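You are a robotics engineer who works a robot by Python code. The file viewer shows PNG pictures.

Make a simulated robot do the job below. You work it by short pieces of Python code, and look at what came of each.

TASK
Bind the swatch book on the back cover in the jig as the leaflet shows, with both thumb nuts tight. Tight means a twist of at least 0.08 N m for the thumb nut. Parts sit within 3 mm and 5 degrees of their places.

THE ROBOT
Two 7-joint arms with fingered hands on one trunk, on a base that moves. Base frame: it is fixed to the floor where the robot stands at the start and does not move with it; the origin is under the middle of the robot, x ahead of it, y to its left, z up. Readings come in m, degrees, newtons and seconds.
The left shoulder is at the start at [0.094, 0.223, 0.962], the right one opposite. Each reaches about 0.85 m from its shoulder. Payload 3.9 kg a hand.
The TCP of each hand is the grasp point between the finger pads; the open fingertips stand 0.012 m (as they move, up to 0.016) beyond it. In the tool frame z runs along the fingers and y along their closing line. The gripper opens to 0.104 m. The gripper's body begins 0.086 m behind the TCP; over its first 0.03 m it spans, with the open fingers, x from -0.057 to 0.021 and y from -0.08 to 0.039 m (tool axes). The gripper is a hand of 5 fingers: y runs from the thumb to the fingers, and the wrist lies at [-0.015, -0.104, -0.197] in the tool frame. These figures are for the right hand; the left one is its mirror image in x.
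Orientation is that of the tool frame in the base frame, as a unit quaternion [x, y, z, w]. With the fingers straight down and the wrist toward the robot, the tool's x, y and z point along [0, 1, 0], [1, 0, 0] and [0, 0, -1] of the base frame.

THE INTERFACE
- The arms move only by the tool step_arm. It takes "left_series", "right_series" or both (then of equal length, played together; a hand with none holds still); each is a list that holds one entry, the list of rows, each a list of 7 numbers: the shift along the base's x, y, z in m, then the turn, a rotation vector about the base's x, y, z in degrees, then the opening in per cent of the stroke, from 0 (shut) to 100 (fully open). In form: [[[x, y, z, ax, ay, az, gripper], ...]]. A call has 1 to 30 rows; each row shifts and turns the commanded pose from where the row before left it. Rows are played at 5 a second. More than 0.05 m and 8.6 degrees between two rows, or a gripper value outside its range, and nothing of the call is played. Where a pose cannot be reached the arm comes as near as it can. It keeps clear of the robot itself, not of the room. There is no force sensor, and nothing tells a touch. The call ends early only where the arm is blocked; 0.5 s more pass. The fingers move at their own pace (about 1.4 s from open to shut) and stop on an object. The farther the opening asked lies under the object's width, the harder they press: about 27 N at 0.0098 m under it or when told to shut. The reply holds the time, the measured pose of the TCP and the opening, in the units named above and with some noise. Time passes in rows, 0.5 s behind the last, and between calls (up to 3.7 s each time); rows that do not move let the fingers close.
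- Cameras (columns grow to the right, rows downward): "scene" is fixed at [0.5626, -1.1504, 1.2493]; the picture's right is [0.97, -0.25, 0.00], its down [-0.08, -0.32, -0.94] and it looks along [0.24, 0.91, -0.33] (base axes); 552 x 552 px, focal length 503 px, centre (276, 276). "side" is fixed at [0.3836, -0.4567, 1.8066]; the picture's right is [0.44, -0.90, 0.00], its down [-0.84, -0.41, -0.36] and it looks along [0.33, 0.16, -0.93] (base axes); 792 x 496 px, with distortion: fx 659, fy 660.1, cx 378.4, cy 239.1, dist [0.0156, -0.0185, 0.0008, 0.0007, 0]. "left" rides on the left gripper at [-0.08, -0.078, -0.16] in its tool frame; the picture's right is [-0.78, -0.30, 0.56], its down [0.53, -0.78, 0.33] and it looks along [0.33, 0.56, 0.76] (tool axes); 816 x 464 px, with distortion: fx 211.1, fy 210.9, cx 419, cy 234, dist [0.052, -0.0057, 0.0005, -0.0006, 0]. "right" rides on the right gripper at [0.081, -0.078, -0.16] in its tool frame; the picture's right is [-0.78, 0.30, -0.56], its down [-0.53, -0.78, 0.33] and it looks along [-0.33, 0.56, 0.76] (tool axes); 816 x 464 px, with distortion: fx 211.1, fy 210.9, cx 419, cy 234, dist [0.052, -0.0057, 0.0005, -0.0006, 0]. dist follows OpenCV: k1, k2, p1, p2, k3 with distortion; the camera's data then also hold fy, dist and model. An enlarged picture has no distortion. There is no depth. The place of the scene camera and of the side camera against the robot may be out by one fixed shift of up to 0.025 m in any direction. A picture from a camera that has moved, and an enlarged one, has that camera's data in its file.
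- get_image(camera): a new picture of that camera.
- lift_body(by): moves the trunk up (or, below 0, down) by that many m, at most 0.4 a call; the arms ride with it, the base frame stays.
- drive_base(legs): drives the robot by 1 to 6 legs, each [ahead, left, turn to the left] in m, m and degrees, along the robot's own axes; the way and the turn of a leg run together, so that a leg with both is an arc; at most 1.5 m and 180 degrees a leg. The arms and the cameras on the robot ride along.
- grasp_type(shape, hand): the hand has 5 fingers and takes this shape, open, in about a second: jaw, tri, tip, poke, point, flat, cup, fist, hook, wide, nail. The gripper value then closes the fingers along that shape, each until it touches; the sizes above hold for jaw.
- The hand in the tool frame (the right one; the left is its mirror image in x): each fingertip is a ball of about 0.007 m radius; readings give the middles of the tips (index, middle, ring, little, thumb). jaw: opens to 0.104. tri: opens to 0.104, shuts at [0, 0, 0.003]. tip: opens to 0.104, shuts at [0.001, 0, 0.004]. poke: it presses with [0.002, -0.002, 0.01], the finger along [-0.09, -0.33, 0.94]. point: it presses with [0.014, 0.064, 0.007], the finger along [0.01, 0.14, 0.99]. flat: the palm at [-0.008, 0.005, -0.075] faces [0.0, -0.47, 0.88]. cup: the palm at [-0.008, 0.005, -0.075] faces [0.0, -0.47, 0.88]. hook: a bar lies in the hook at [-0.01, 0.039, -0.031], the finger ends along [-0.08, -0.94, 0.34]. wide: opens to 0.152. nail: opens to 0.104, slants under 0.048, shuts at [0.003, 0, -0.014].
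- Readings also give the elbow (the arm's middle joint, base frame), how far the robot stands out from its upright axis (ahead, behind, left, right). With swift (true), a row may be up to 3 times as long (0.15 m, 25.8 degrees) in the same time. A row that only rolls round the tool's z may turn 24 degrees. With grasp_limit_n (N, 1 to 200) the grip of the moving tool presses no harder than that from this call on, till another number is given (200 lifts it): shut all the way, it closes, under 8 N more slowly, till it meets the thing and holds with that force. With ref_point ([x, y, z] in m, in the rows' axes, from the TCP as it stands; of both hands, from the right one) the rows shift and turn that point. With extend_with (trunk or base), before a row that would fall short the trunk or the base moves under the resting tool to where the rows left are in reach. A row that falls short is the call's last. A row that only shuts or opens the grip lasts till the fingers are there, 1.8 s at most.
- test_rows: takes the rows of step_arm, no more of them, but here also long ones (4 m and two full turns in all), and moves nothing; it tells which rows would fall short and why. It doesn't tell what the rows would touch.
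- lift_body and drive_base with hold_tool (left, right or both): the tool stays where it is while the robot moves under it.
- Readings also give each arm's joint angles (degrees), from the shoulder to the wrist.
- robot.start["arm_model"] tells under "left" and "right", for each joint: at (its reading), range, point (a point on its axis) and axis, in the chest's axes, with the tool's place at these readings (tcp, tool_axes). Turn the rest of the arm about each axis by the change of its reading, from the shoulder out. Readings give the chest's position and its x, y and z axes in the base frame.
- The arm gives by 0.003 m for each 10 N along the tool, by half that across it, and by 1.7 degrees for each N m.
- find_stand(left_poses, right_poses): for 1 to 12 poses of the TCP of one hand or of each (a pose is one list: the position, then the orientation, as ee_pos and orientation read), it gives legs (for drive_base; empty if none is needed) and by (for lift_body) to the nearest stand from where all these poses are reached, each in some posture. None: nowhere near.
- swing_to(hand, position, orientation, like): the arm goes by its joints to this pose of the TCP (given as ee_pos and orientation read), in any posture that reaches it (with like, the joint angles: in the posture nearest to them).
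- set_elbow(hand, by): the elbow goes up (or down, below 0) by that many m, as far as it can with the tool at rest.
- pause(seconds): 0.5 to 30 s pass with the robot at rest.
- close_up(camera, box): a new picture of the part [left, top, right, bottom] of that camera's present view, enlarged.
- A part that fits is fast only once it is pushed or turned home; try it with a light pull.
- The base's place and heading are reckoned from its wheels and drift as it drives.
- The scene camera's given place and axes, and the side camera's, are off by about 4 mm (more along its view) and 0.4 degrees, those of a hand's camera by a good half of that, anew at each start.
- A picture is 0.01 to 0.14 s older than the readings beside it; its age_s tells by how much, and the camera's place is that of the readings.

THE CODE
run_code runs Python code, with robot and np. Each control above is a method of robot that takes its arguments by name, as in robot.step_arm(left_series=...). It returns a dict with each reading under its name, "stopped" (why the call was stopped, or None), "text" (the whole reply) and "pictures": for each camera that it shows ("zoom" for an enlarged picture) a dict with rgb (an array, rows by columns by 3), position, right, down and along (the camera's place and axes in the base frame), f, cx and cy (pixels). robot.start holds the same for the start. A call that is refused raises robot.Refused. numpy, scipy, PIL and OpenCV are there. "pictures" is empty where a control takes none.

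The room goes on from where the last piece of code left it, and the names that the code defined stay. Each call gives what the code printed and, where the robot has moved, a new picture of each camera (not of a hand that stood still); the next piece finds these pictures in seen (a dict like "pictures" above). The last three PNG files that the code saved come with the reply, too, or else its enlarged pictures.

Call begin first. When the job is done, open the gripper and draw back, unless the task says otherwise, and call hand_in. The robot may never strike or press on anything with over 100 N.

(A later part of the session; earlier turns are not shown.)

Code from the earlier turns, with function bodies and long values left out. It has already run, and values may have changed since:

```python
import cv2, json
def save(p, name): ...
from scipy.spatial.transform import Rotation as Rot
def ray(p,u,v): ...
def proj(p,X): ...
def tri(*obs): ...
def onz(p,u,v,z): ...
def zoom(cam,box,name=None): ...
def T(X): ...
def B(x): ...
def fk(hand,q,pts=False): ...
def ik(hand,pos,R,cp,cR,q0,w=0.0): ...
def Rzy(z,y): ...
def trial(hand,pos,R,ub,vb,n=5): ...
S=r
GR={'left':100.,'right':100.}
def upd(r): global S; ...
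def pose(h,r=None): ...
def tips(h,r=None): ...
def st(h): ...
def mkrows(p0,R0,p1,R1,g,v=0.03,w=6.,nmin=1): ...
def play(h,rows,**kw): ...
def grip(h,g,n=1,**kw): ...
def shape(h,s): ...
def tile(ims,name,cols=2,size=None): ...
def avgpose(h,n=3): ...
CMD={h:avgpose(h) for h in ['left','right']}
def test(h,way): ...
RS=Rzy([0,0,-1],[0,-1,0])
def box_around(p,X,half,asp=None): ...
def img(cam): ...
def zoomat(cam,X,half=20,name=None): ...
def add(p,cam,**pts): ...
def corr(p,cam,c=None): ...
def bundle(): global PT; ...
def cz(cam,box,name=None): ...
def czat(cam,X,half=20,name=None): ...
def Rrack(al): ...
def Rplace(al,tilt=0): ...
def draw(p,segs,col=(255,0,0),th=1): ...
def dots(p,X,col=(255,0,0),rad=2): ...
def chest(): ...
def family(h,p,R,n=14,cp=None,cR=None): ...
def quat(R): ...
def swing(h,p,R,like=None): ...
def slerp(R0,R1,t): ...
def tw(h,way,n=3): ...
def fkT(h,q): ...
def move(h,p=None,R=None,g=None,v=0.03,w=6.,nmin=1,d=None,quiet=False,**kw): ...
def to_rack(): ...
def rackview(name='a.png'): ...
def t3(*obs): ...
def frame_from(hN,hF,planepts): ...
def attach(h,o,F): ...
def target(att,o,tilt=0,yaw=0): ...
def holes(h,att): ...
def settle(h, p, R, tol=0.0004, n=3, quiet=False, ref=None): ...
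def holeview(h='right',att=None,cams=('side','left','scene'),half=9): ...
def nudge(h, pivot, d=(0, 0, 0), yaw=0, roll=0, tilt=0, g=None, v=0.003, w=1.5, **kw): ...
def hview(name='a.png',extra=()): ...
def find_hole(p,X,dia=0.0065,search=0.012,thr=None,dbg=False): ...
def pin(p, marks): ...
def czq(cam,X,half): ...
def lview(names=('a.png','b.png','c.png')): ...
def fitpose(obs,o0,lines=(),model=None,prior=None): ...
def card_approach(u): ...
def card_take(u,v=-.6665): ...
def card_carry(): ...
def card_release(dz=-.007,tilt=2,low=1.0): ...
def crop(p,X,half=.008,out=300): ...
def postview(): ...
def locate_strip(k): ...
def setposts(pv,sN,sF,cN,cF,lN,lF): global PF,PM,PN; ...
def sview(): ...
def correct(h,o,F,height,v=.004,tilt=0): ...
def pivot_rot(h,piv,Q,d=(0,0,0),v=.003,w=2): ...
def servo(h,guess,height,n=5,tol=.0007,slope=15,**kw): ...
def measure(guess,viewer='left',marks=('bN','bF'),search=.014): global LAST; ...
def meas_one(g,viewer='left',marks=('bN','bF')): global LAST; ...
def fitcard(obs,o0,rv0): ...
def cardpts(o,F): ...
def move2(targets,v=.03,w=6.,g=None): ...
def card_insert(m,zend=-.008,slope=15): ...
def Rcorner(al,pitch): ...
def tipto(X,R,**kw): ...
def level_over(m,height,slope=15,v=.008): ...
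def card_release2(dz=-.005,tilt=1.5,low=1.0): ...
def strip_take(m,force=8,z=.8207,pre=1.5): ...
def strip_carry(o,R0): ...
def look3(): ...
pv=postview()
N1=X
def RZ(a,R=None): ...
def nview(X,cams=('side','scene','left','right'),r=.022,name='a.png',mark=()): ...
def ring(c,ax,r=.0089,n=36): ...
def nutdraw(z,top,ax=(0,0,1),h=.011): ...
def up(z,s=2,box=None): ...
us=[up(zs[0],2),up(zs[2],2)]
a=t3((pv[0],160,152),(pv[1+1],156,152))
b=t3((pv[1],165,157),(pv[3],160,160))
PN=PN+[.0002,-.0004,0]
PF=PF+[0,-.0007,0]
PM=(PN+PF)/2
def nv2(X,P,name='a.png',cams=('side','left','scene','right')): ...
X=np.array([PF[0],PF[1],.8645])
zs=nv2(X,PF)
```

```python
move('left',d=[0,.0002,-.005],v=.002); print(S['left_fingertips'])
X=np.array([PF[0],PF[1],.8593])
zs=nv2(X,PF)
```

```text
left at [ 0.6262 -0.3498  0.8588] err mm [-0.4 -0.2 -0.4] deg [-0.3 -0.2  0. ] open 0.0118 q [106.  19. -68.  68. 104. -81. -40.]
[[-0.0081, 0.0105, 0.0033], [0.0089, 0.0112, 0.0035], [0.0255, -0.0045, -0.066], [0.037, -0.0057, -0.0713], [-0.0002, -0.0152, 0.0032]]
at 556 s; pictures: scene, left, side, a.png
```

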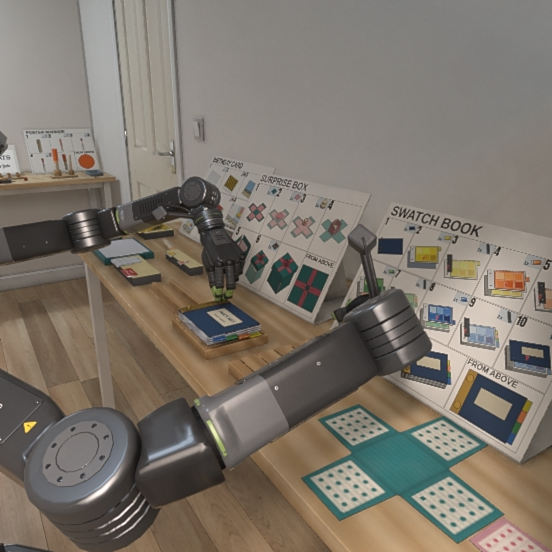

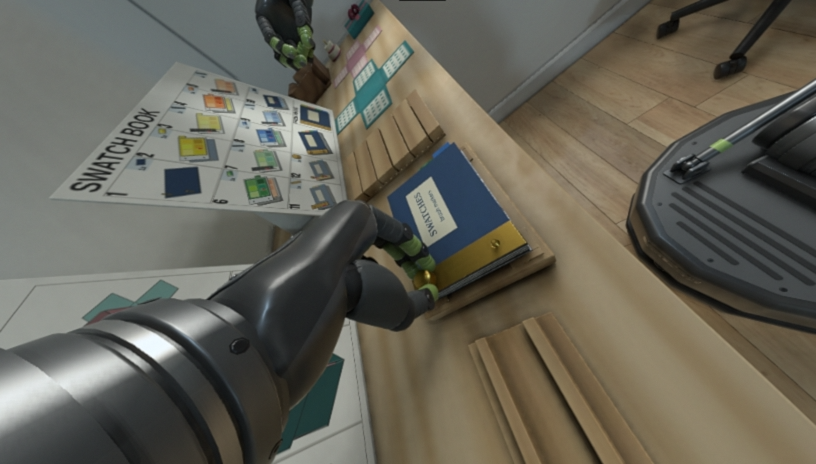

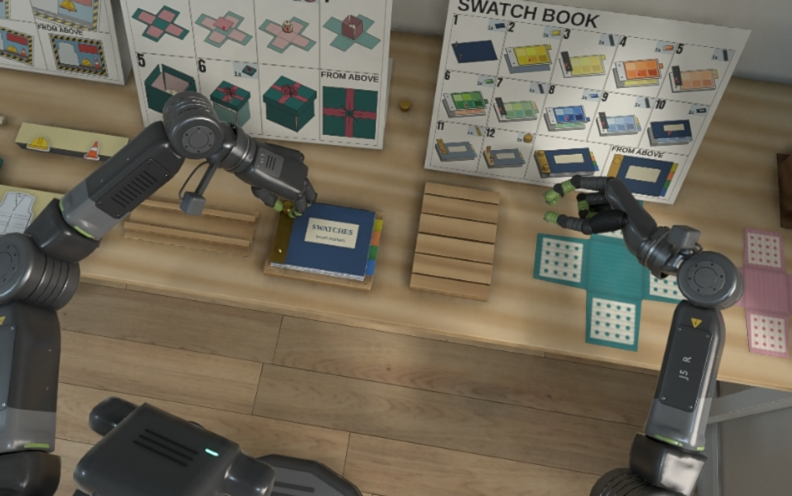

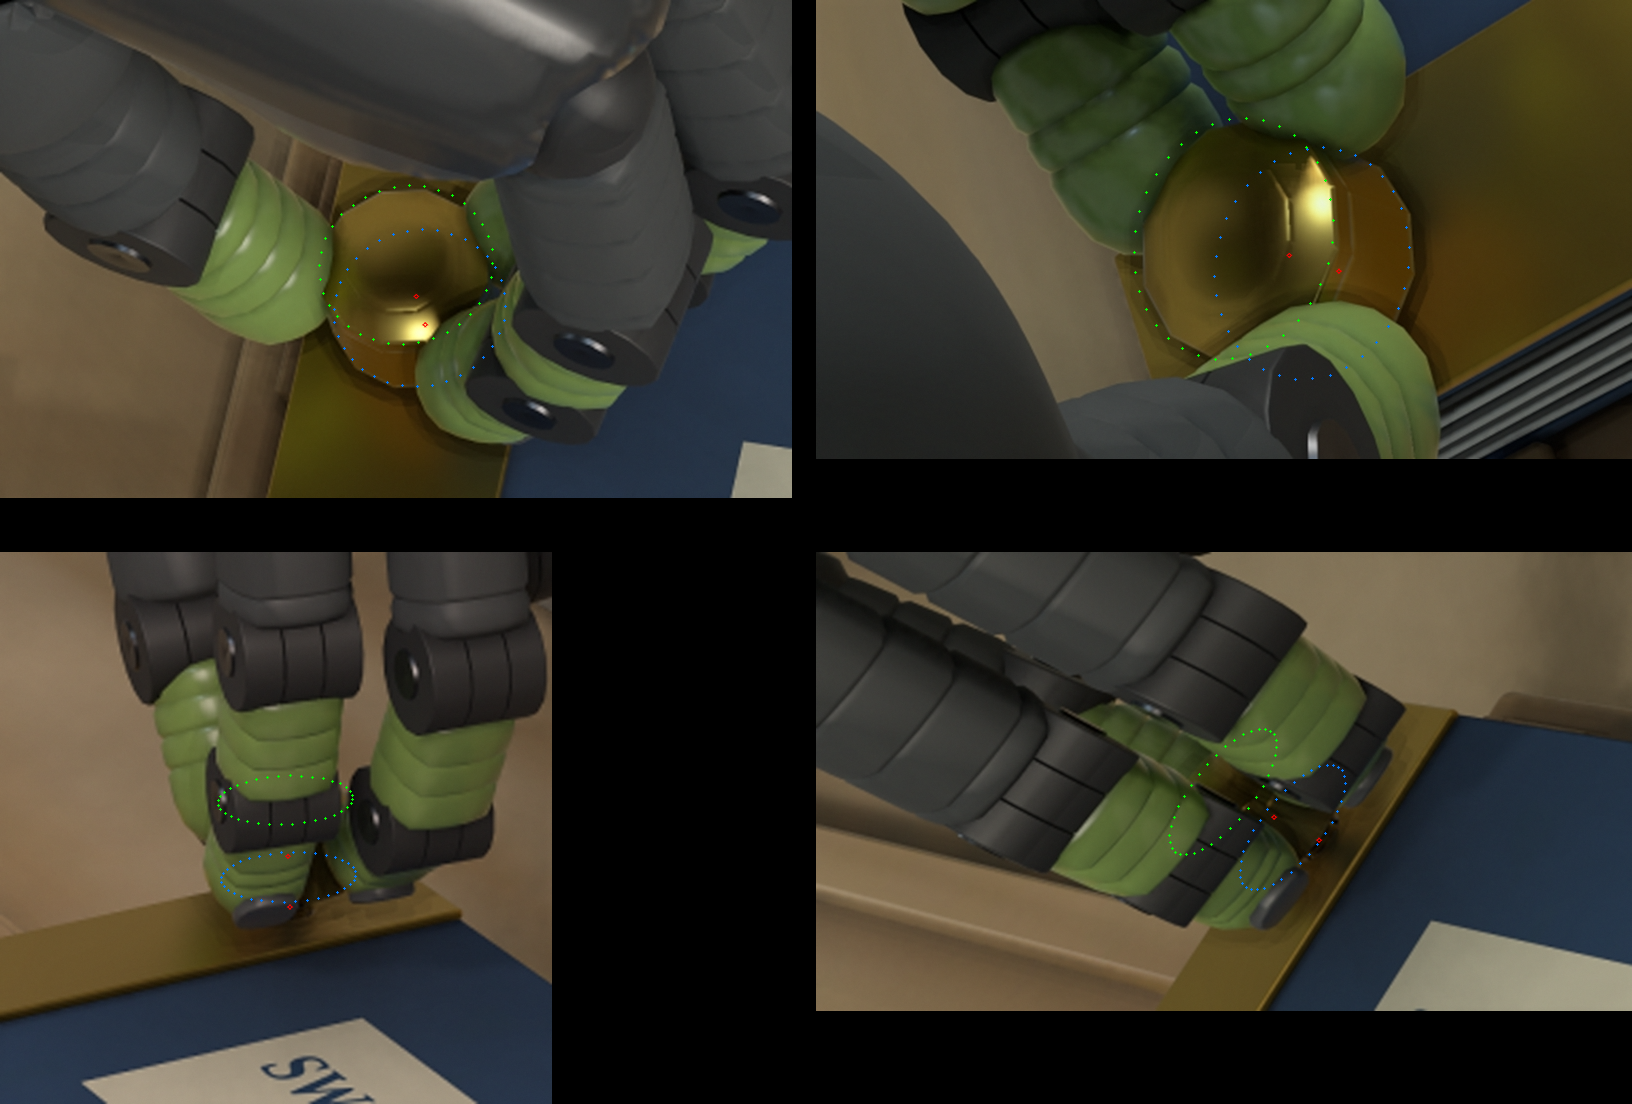

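```python
move('left',d=[0,0,-.0025],v=.0015); print(S['left_fingertips'])
X=np.array([PF[0],PF[1],.8568])
zs=nv2(X,PF)
```

```text
left at [ 0.6268 -0.349   0.8573] err mm [0.3 0.5 0.6] deg [-0.3 -0.2  0. ] open 0.0117 q [105.  19. -68.  68. 104. -81. -41.]
[[-0.0081, 0.0105, 0.0033], [0.0089, 0.0112, 0.0035], [0.0255, -0.0045, -0.066], [0.037, -0.0057, -0.0713], [0.0001, -0.0142, 0.0023]]
at 557 s; pictures: scene, side, a.png
```

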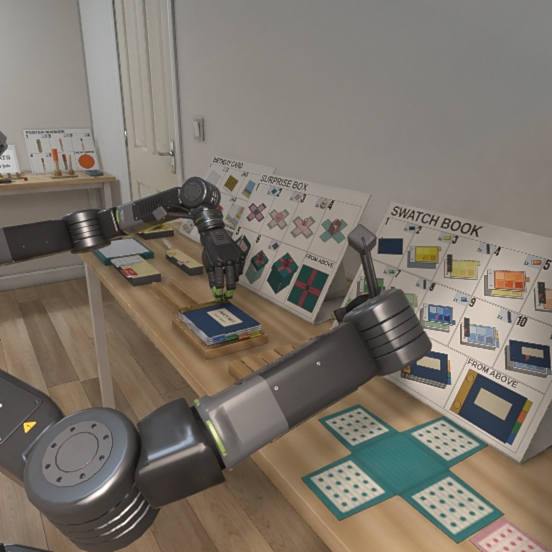

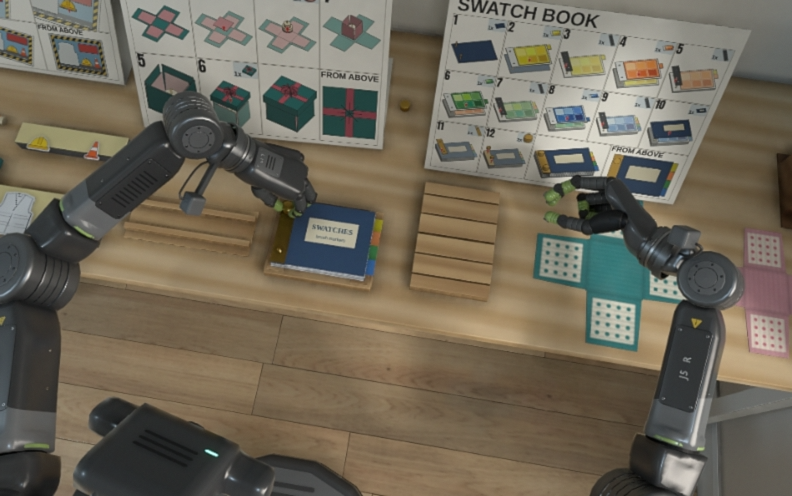

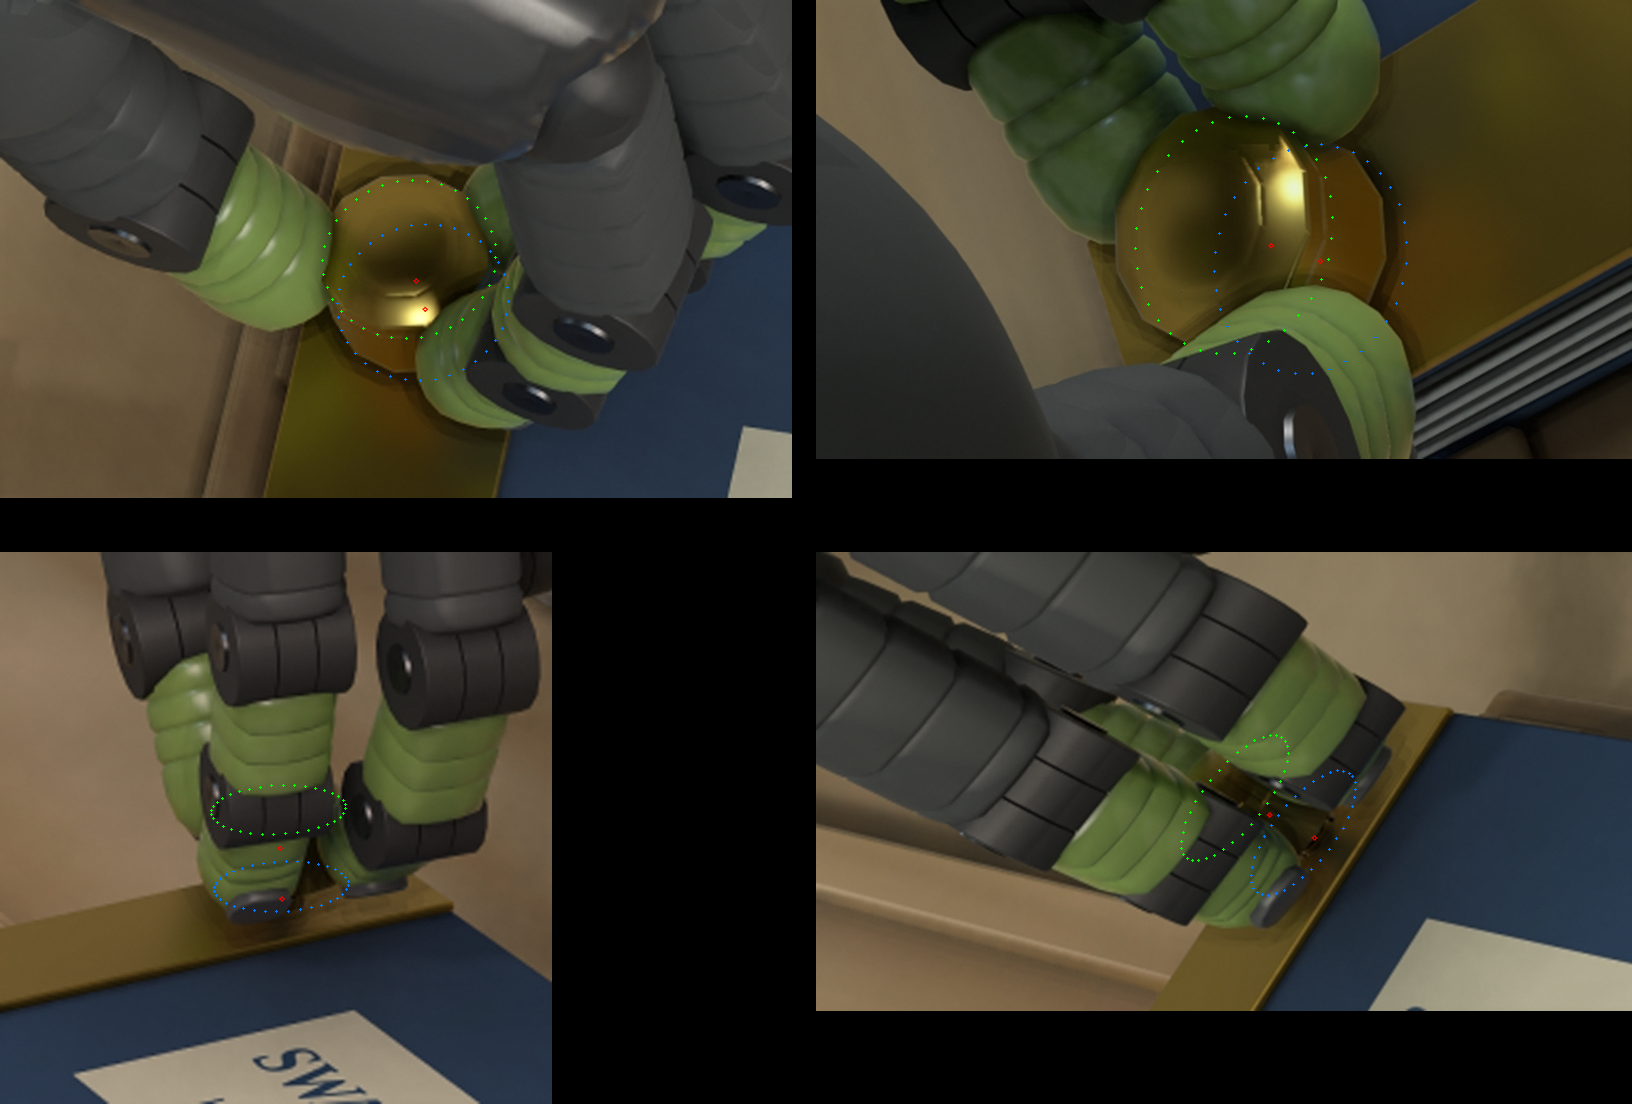

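```python
move('left',d=[0,0,.0008],v=.002)
RH=Rrack(45); HP=np.array([.592,-.452,.858])
tw('right',[([.60,-.60,.95],RH),(HP+[0,0,.04],RH),(HP-[0,0,.005],RH)])
move('right',[.60,-.60,.95],RH,g=0,quiet=True)
move('right',HP+[0,0,.04],RH,quiet=True)
move('right',HP+[0,0,.005],RH,v=.01); print(S['right_fingertips'],tips('right'))
czat('right',[PN,PF,PM+[0,-.15,0]],15,'b.png');
X=np.array([PF[0],PF[1],.859]); zs=nv2(X,PF)
```

```text
left at [ 0.627  -0.349   0.8571] err mm [ 0.4  0.6 -0.4] deg [-0.4 -0.1  0. ] open 0.0117 q [105.  19. -68.  68. 104. -81. -41.]
every row is in reach
right at [ 0.5954 -0.4552  0.8617] err mm [ 3.4 -3.2 -1.3] deg [0.1 0.2 0.3] open 0.0 q [  98.   56.  -72.  114. -106.   47. -103.]
[[0.0086, 0.0051, 0.0032], [-0.0078, 0.0037, 0.004], [-0.0247, -0.0043, -0.0658], [-0.0371, -0.0052, -0.0708], [0.0001, -0.0023, 0.0019]] [[ 0.6005 -0.4468  0.8655]
 [ 0.5991 -0.4578  0.8533]
 [ 0.5916 -0.5193  0.8906]
 [ 0.5907 -0.5316  0.8854]
 [ 0.5931 -0.4538  0.8604]]
at 562 s; pictures: scene, right, side, b.png, a.png
```

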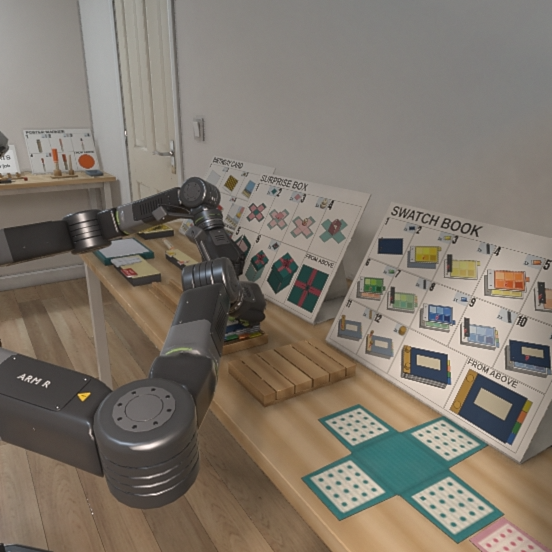

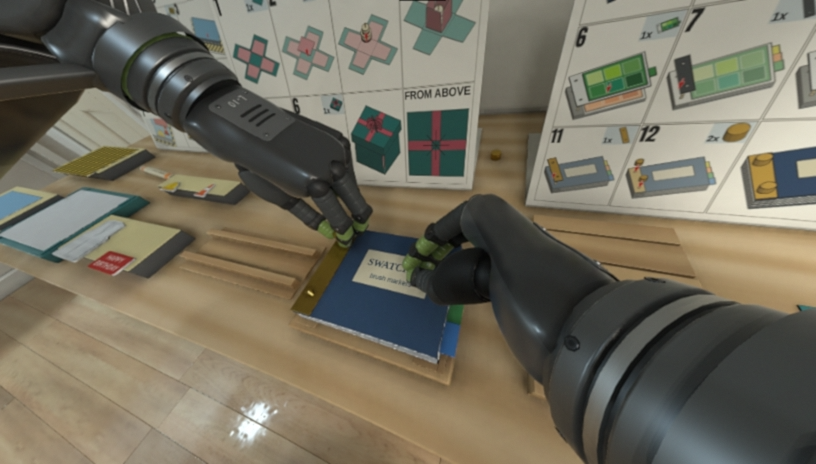

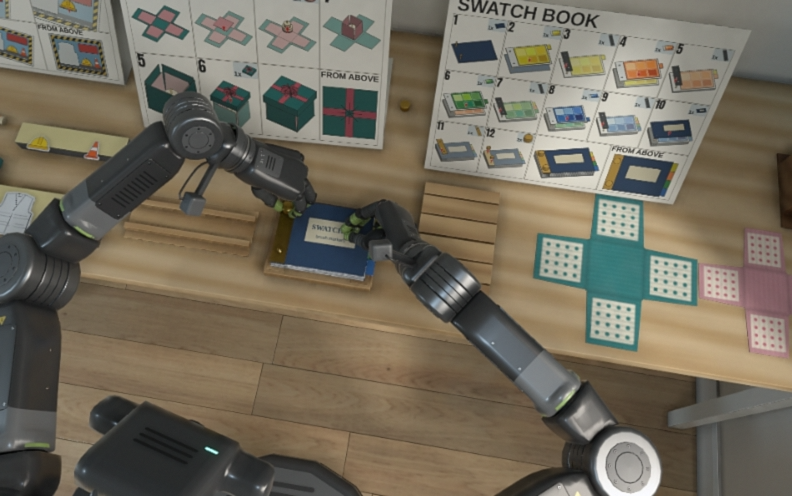

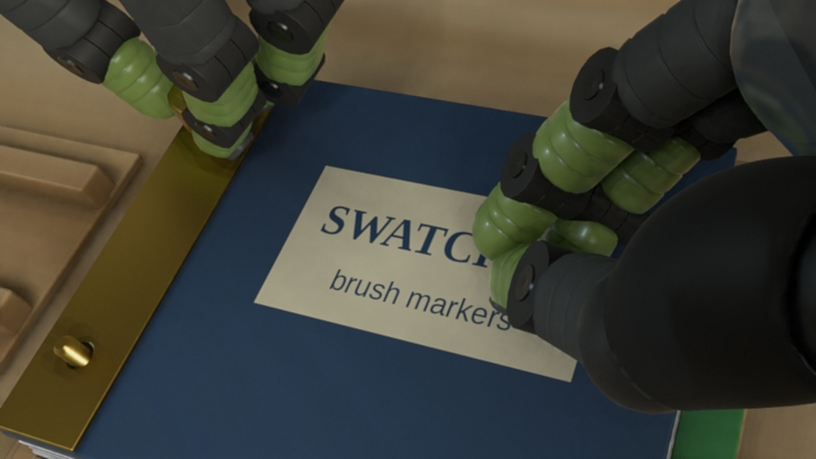

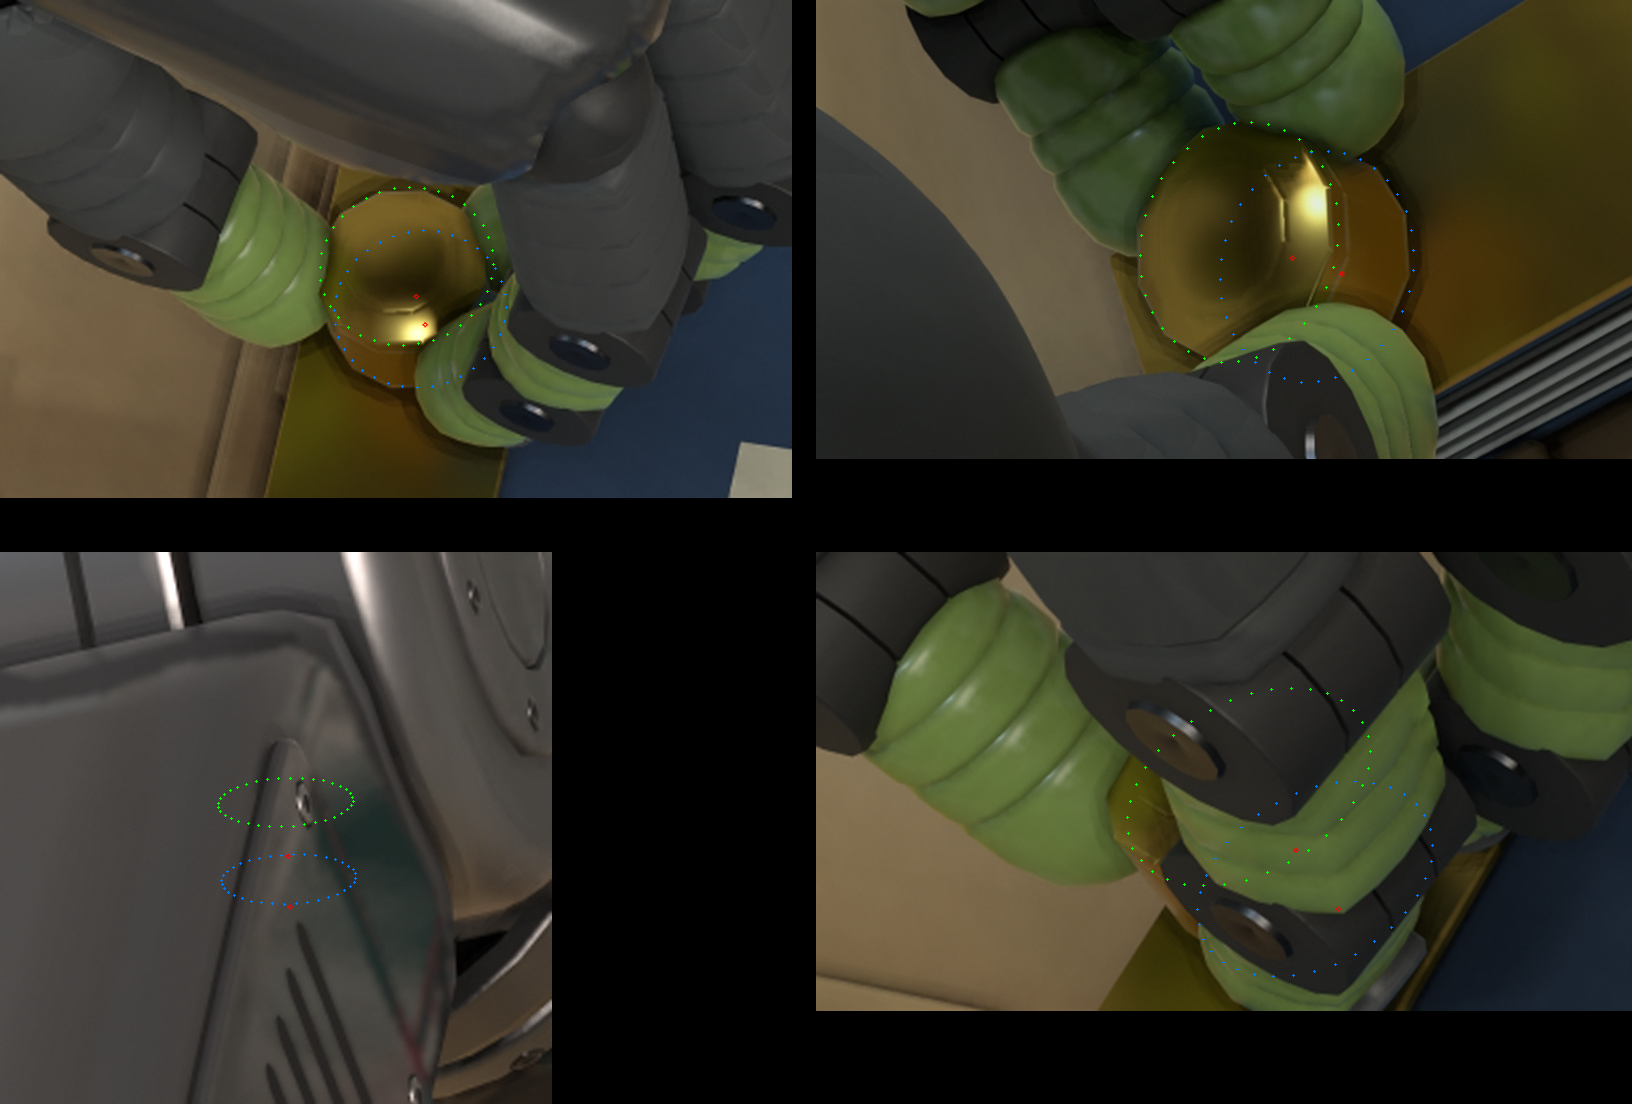

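```python
for dz in (-.005,-.002,-.002):
    move('right',d=[0,0,dz],v=.002); print(S['right_fingertips'][1],tips('right')[1])
g1=cz('right',[440,90,560,220]); g2=cz('side',[360,40,450,185]); tile([g1,g2],'a.png')
g3=cz('right',[478,140,514,170]); g4=cz('side',[390,90,420,120]); tile([g3,g4],'b.png')
```

```text
right at [ 0.5962 -0.456   0.859 ] err mm [ 4.2 -4.   1. ] deg [0.1 0.  0.1] open 0.0 q [  98.   56.  -72.  114. -106.   47. -103.]
[-0.0078, 0.0037, 0.004] [ 0.5999 -0.4587  0.8506]
right at [ 0.5955 -0.4552  0.8576] err mm [ 3.5 -3.2  1.6] deg [ 0.1 -0.   0.2] open 0.0 q [  97.   56.  -72.  114. -106.   47. -103.]
[-0.0085, 0.0017, 0.0018] [ 0.5973 -0.4599  0.8503]
right at [ 0.5951 -0.4553  0.8575] err mm [ 3.1 -3.3  3.5] deg [ 0.3 -0.3  0. ] open 0.0 q [  97.   56.  -72.  114. -107.   47. -103.]
[-0.0085, 0.0017, 0.0018] [ 0.5968 -0.46    0.8502]
at 564 s; pictures: scene, right, side, a.png, b.png
```

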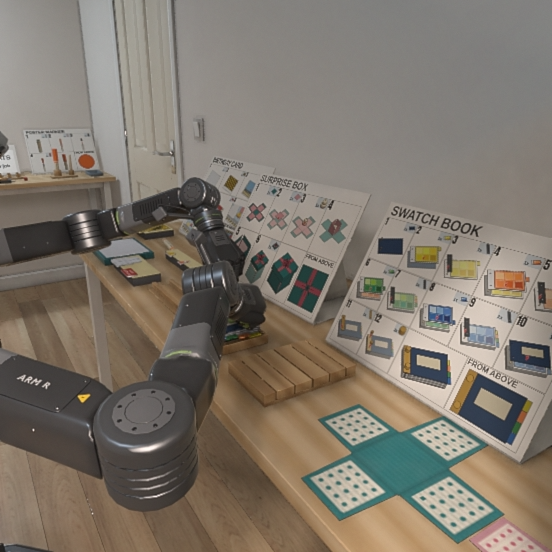

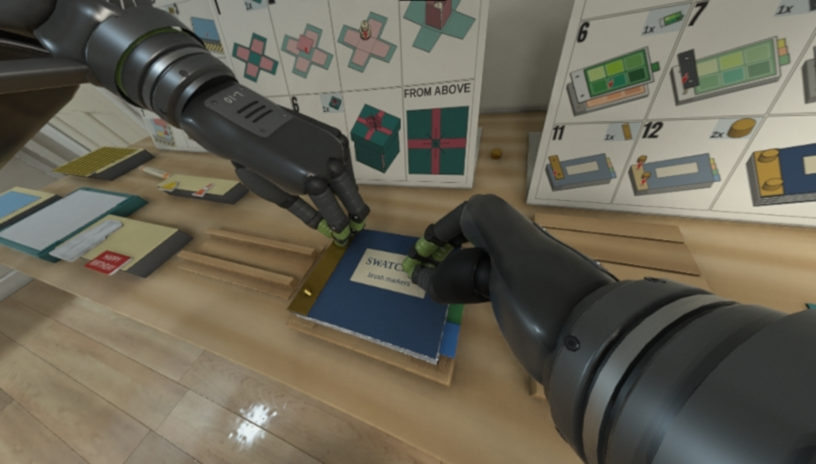

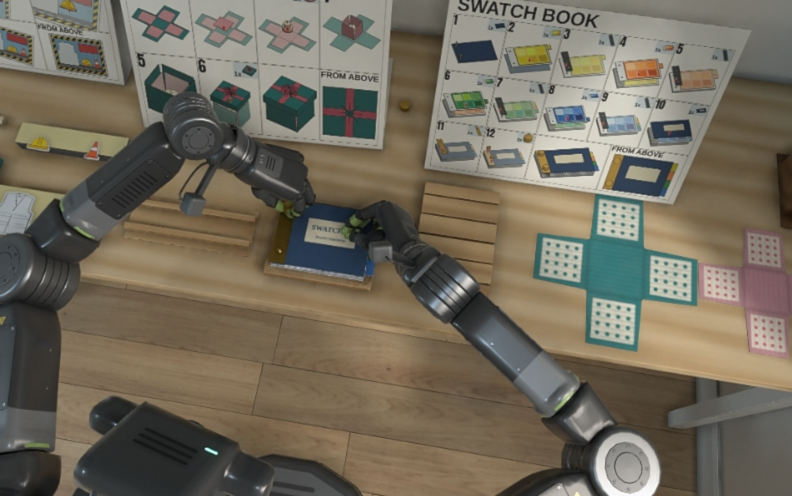

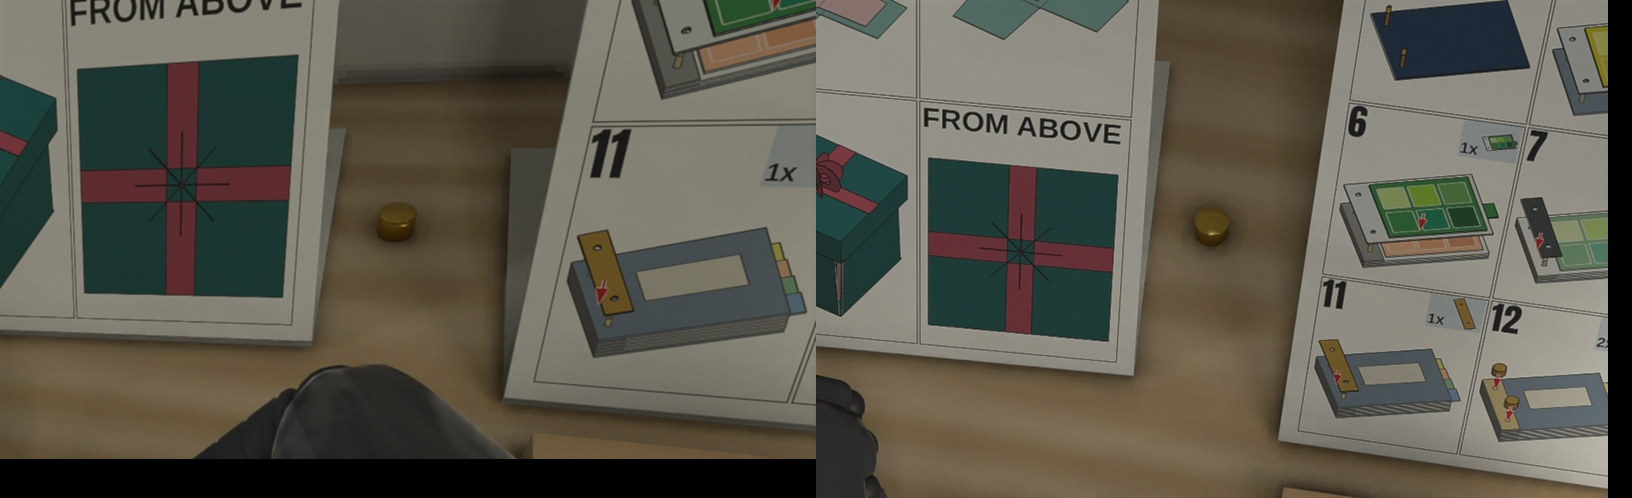

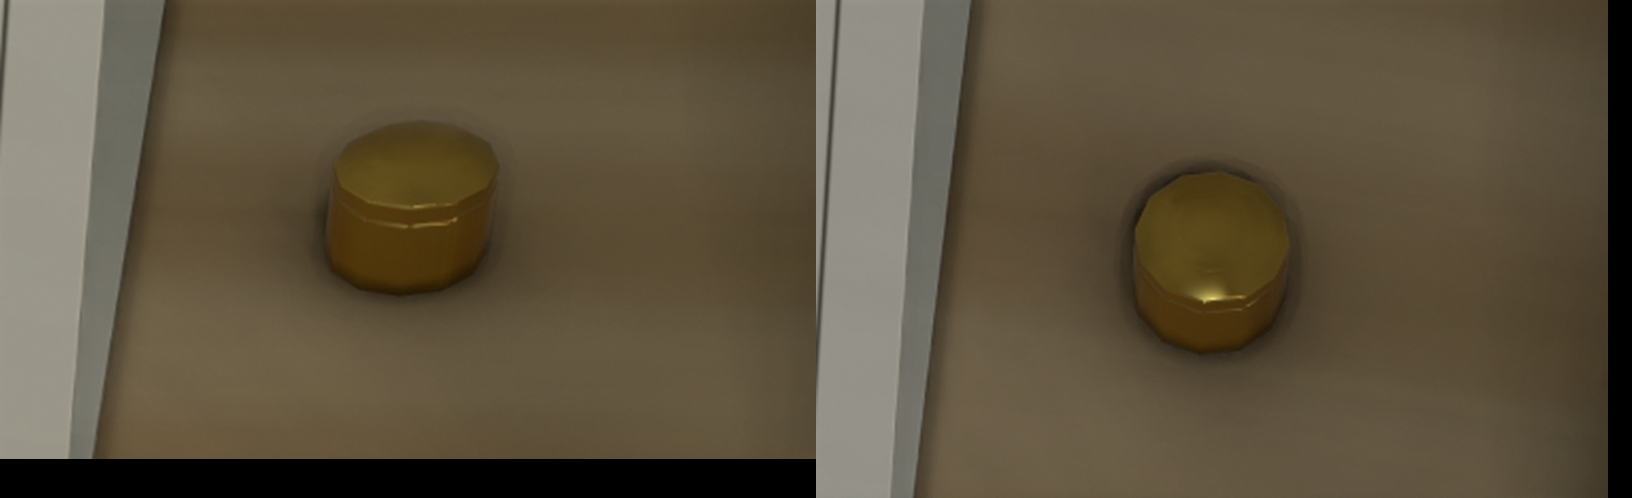

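```python
N2,e=t3((g3,417,166),(g4,396,237)); print('nut2',N2,e, T(onz(g4,396,237,.8113)))
print('L front',t3((g1,311,346),(g2,317,376)),'L back',t3((g1,346,128),(g2,354,62)),'R front',t3((g1,503,403),(g2,462,440)),'R back',T(onz(g1,510,149,.802)))
move('right',d=[0,0,.0015],v=.002)
def turn(P,a0,a1,z0,z1,off=(0,0),w=5,**kw):
    # left hand turns about the vertical through P; off = TCP offset in the yaw-0 frame
    n=int(np.ceil(abs(a1-a0)/w)); rows=[]; p0,R0=CMD['left']
    for i in range(1,n+1):
        a=a0+(a1-a0)*i/n; R=RZ(a); p=np.array([P[0],P[1],z0+(z1-z0)*i/n])+Rot.from_euler('z',a,degrees=True).apply([off[0],off[1],0])
        rows+=mkrows(p0,R0,p,R,GR['left'],v=.05,w=8.5); p0,R0=p,R
    r=play('left',rows,**kw); CMD['left']=(p0,R0); pm,Rm=pose('left')
    print('yaw',a1,'err',np.round((pm-p0)*1000,1),np.round(np.degrees(Rot.from_matrix(Rm@R0.T).as_rotvec()),1),'open',r['left_opening'],'tips',np.round(np.array(r['left_fingertips'])[[0,1,4]]*1000,1).tolist(),'q',np.round(r['left_joint angles']))
    if r.get('stopped') or 'short' in r['text']: print(r['text'][:500]); raise RuntimeError('short')
    return r
print(CMD['left'][0]-PF)
OFF=(.0005,-.001)
turn(PF,0,-40,.8575,.857,off=OFF)
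zs=nv2(X,PF,cams=('side','left','right'))
```

```text
nut2 [ 0.8702 -0.5016  0.8127] [0.0002, 0.0002] [ 0.8711 -0.5017  0.8113]
L front (array([ 0.7793, -0.4751,  0.8041]), [0.0002, 0.0002]) L back (array([ 0.9688, -0.4649,  0.8048]), [0.0003, 0.0003]) R front (array([ 0.7558, -0.5519,  0.803 ]), [0.0, 0.0]) R back [ 0.9497 -0.5517  0.802 ]
right at [ 0.5952 -0.4554  0.8575] err mm [ 3.2 -3.4  2. ] deg [ 0.3 -0.4  0.2] open 0.0 q [  97.   56.  -72.  114. -107.   47. -103.]
[ 0.0005 -0.0011  0.0062]
yaw -40 err [-1.   0.9 -1.3] [-0.2  0.3  0. ] open 0.0087 tips [[-8.3, 5.9, 1.7], [8.7, 7.7, 2.8], [-3.1, -11.2, 1.7]] q [ 110.    2.  -67.   35.  111. -107.  -88.]
at 566 s; pictures: scene, left, side, a.png
```

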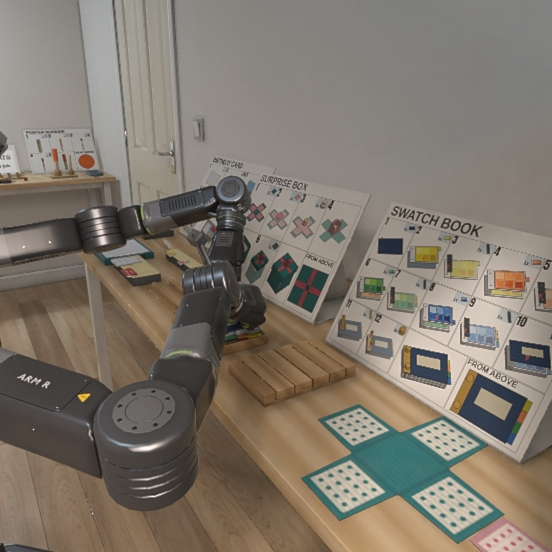

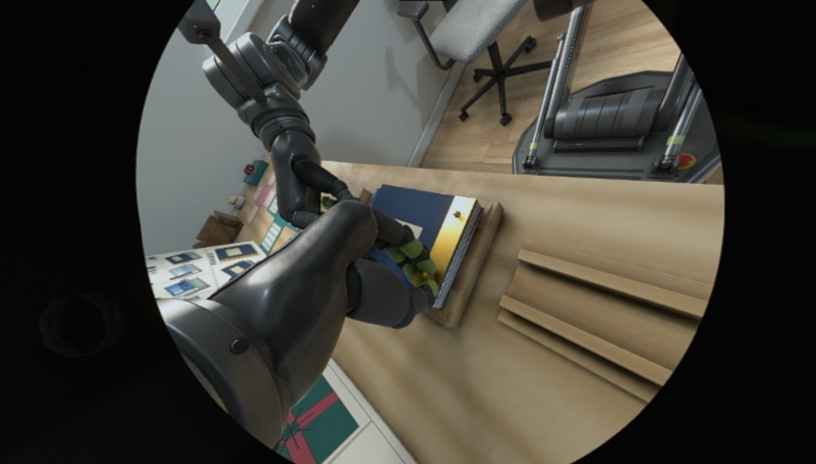

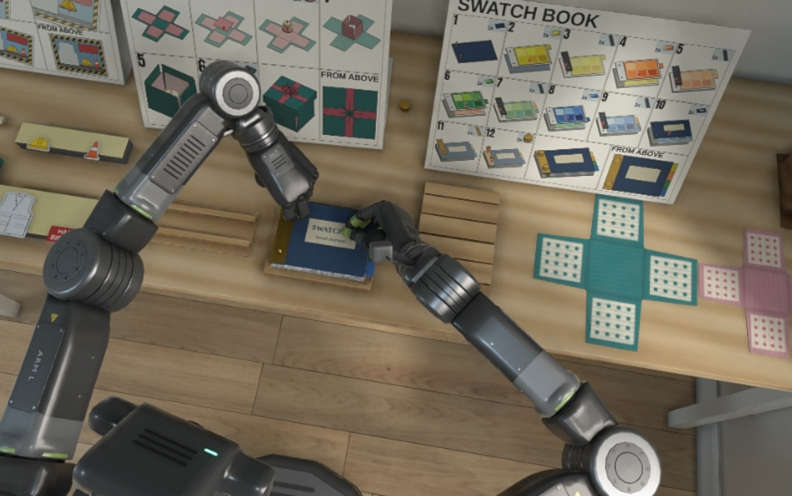

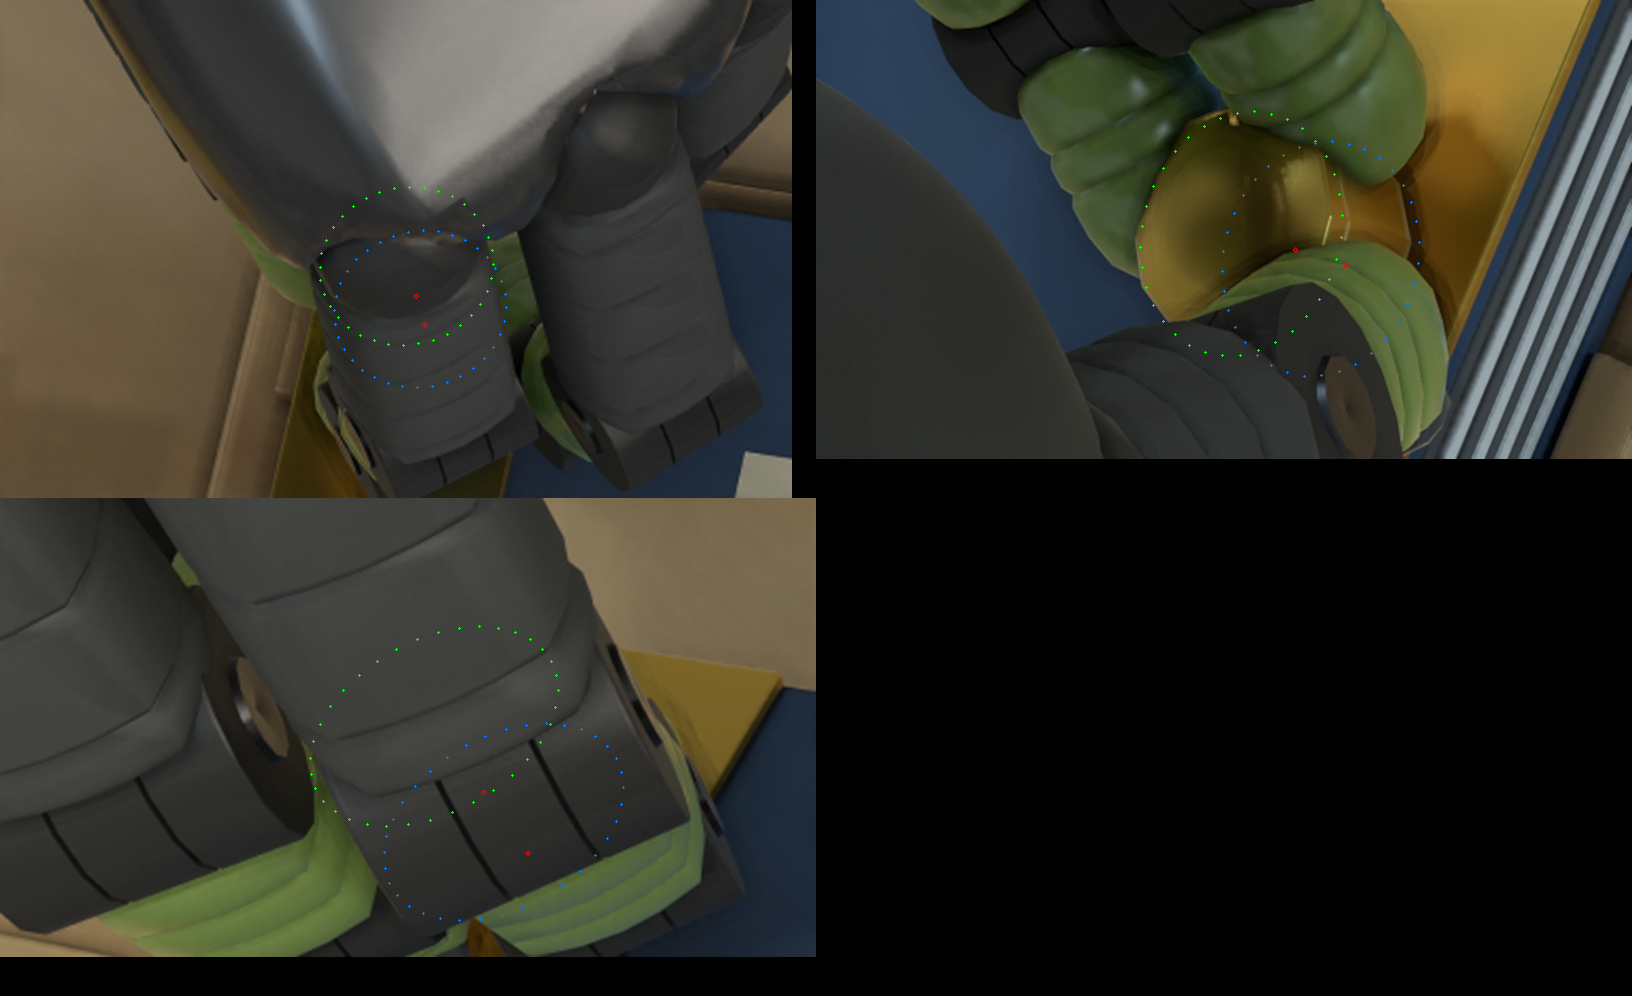

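```python
r=grip('left',26,2); print(r['left_fingertips'])
turn(PF,-40,0,.8585,.875,off=OFF,w=8)
zs=nv2(X,PF,cams=('side','left','right'))
```

```text
[[-0.0077, 0.02, 0.0042], [0.0089, 0.0212, 0.0039], [0.0249, -0.0071, -0.0554], [0.0357, -0.0074, -0.0619], [-0.0001, -0.0207, 0.0026]]
yaw 0 err [-1.2  0.8 -1.3] [-0.2  0.1 -0.2] open 0.0258 tips [[-7.7, 20.0, 4.2], [8.9, 21.2, 3.9], [-0.1, -20.7, 2.6]] q [108.  18. -68.  67. 106. -82. -40.]
at 569 s; pictures: scene, left, side, a.png
```

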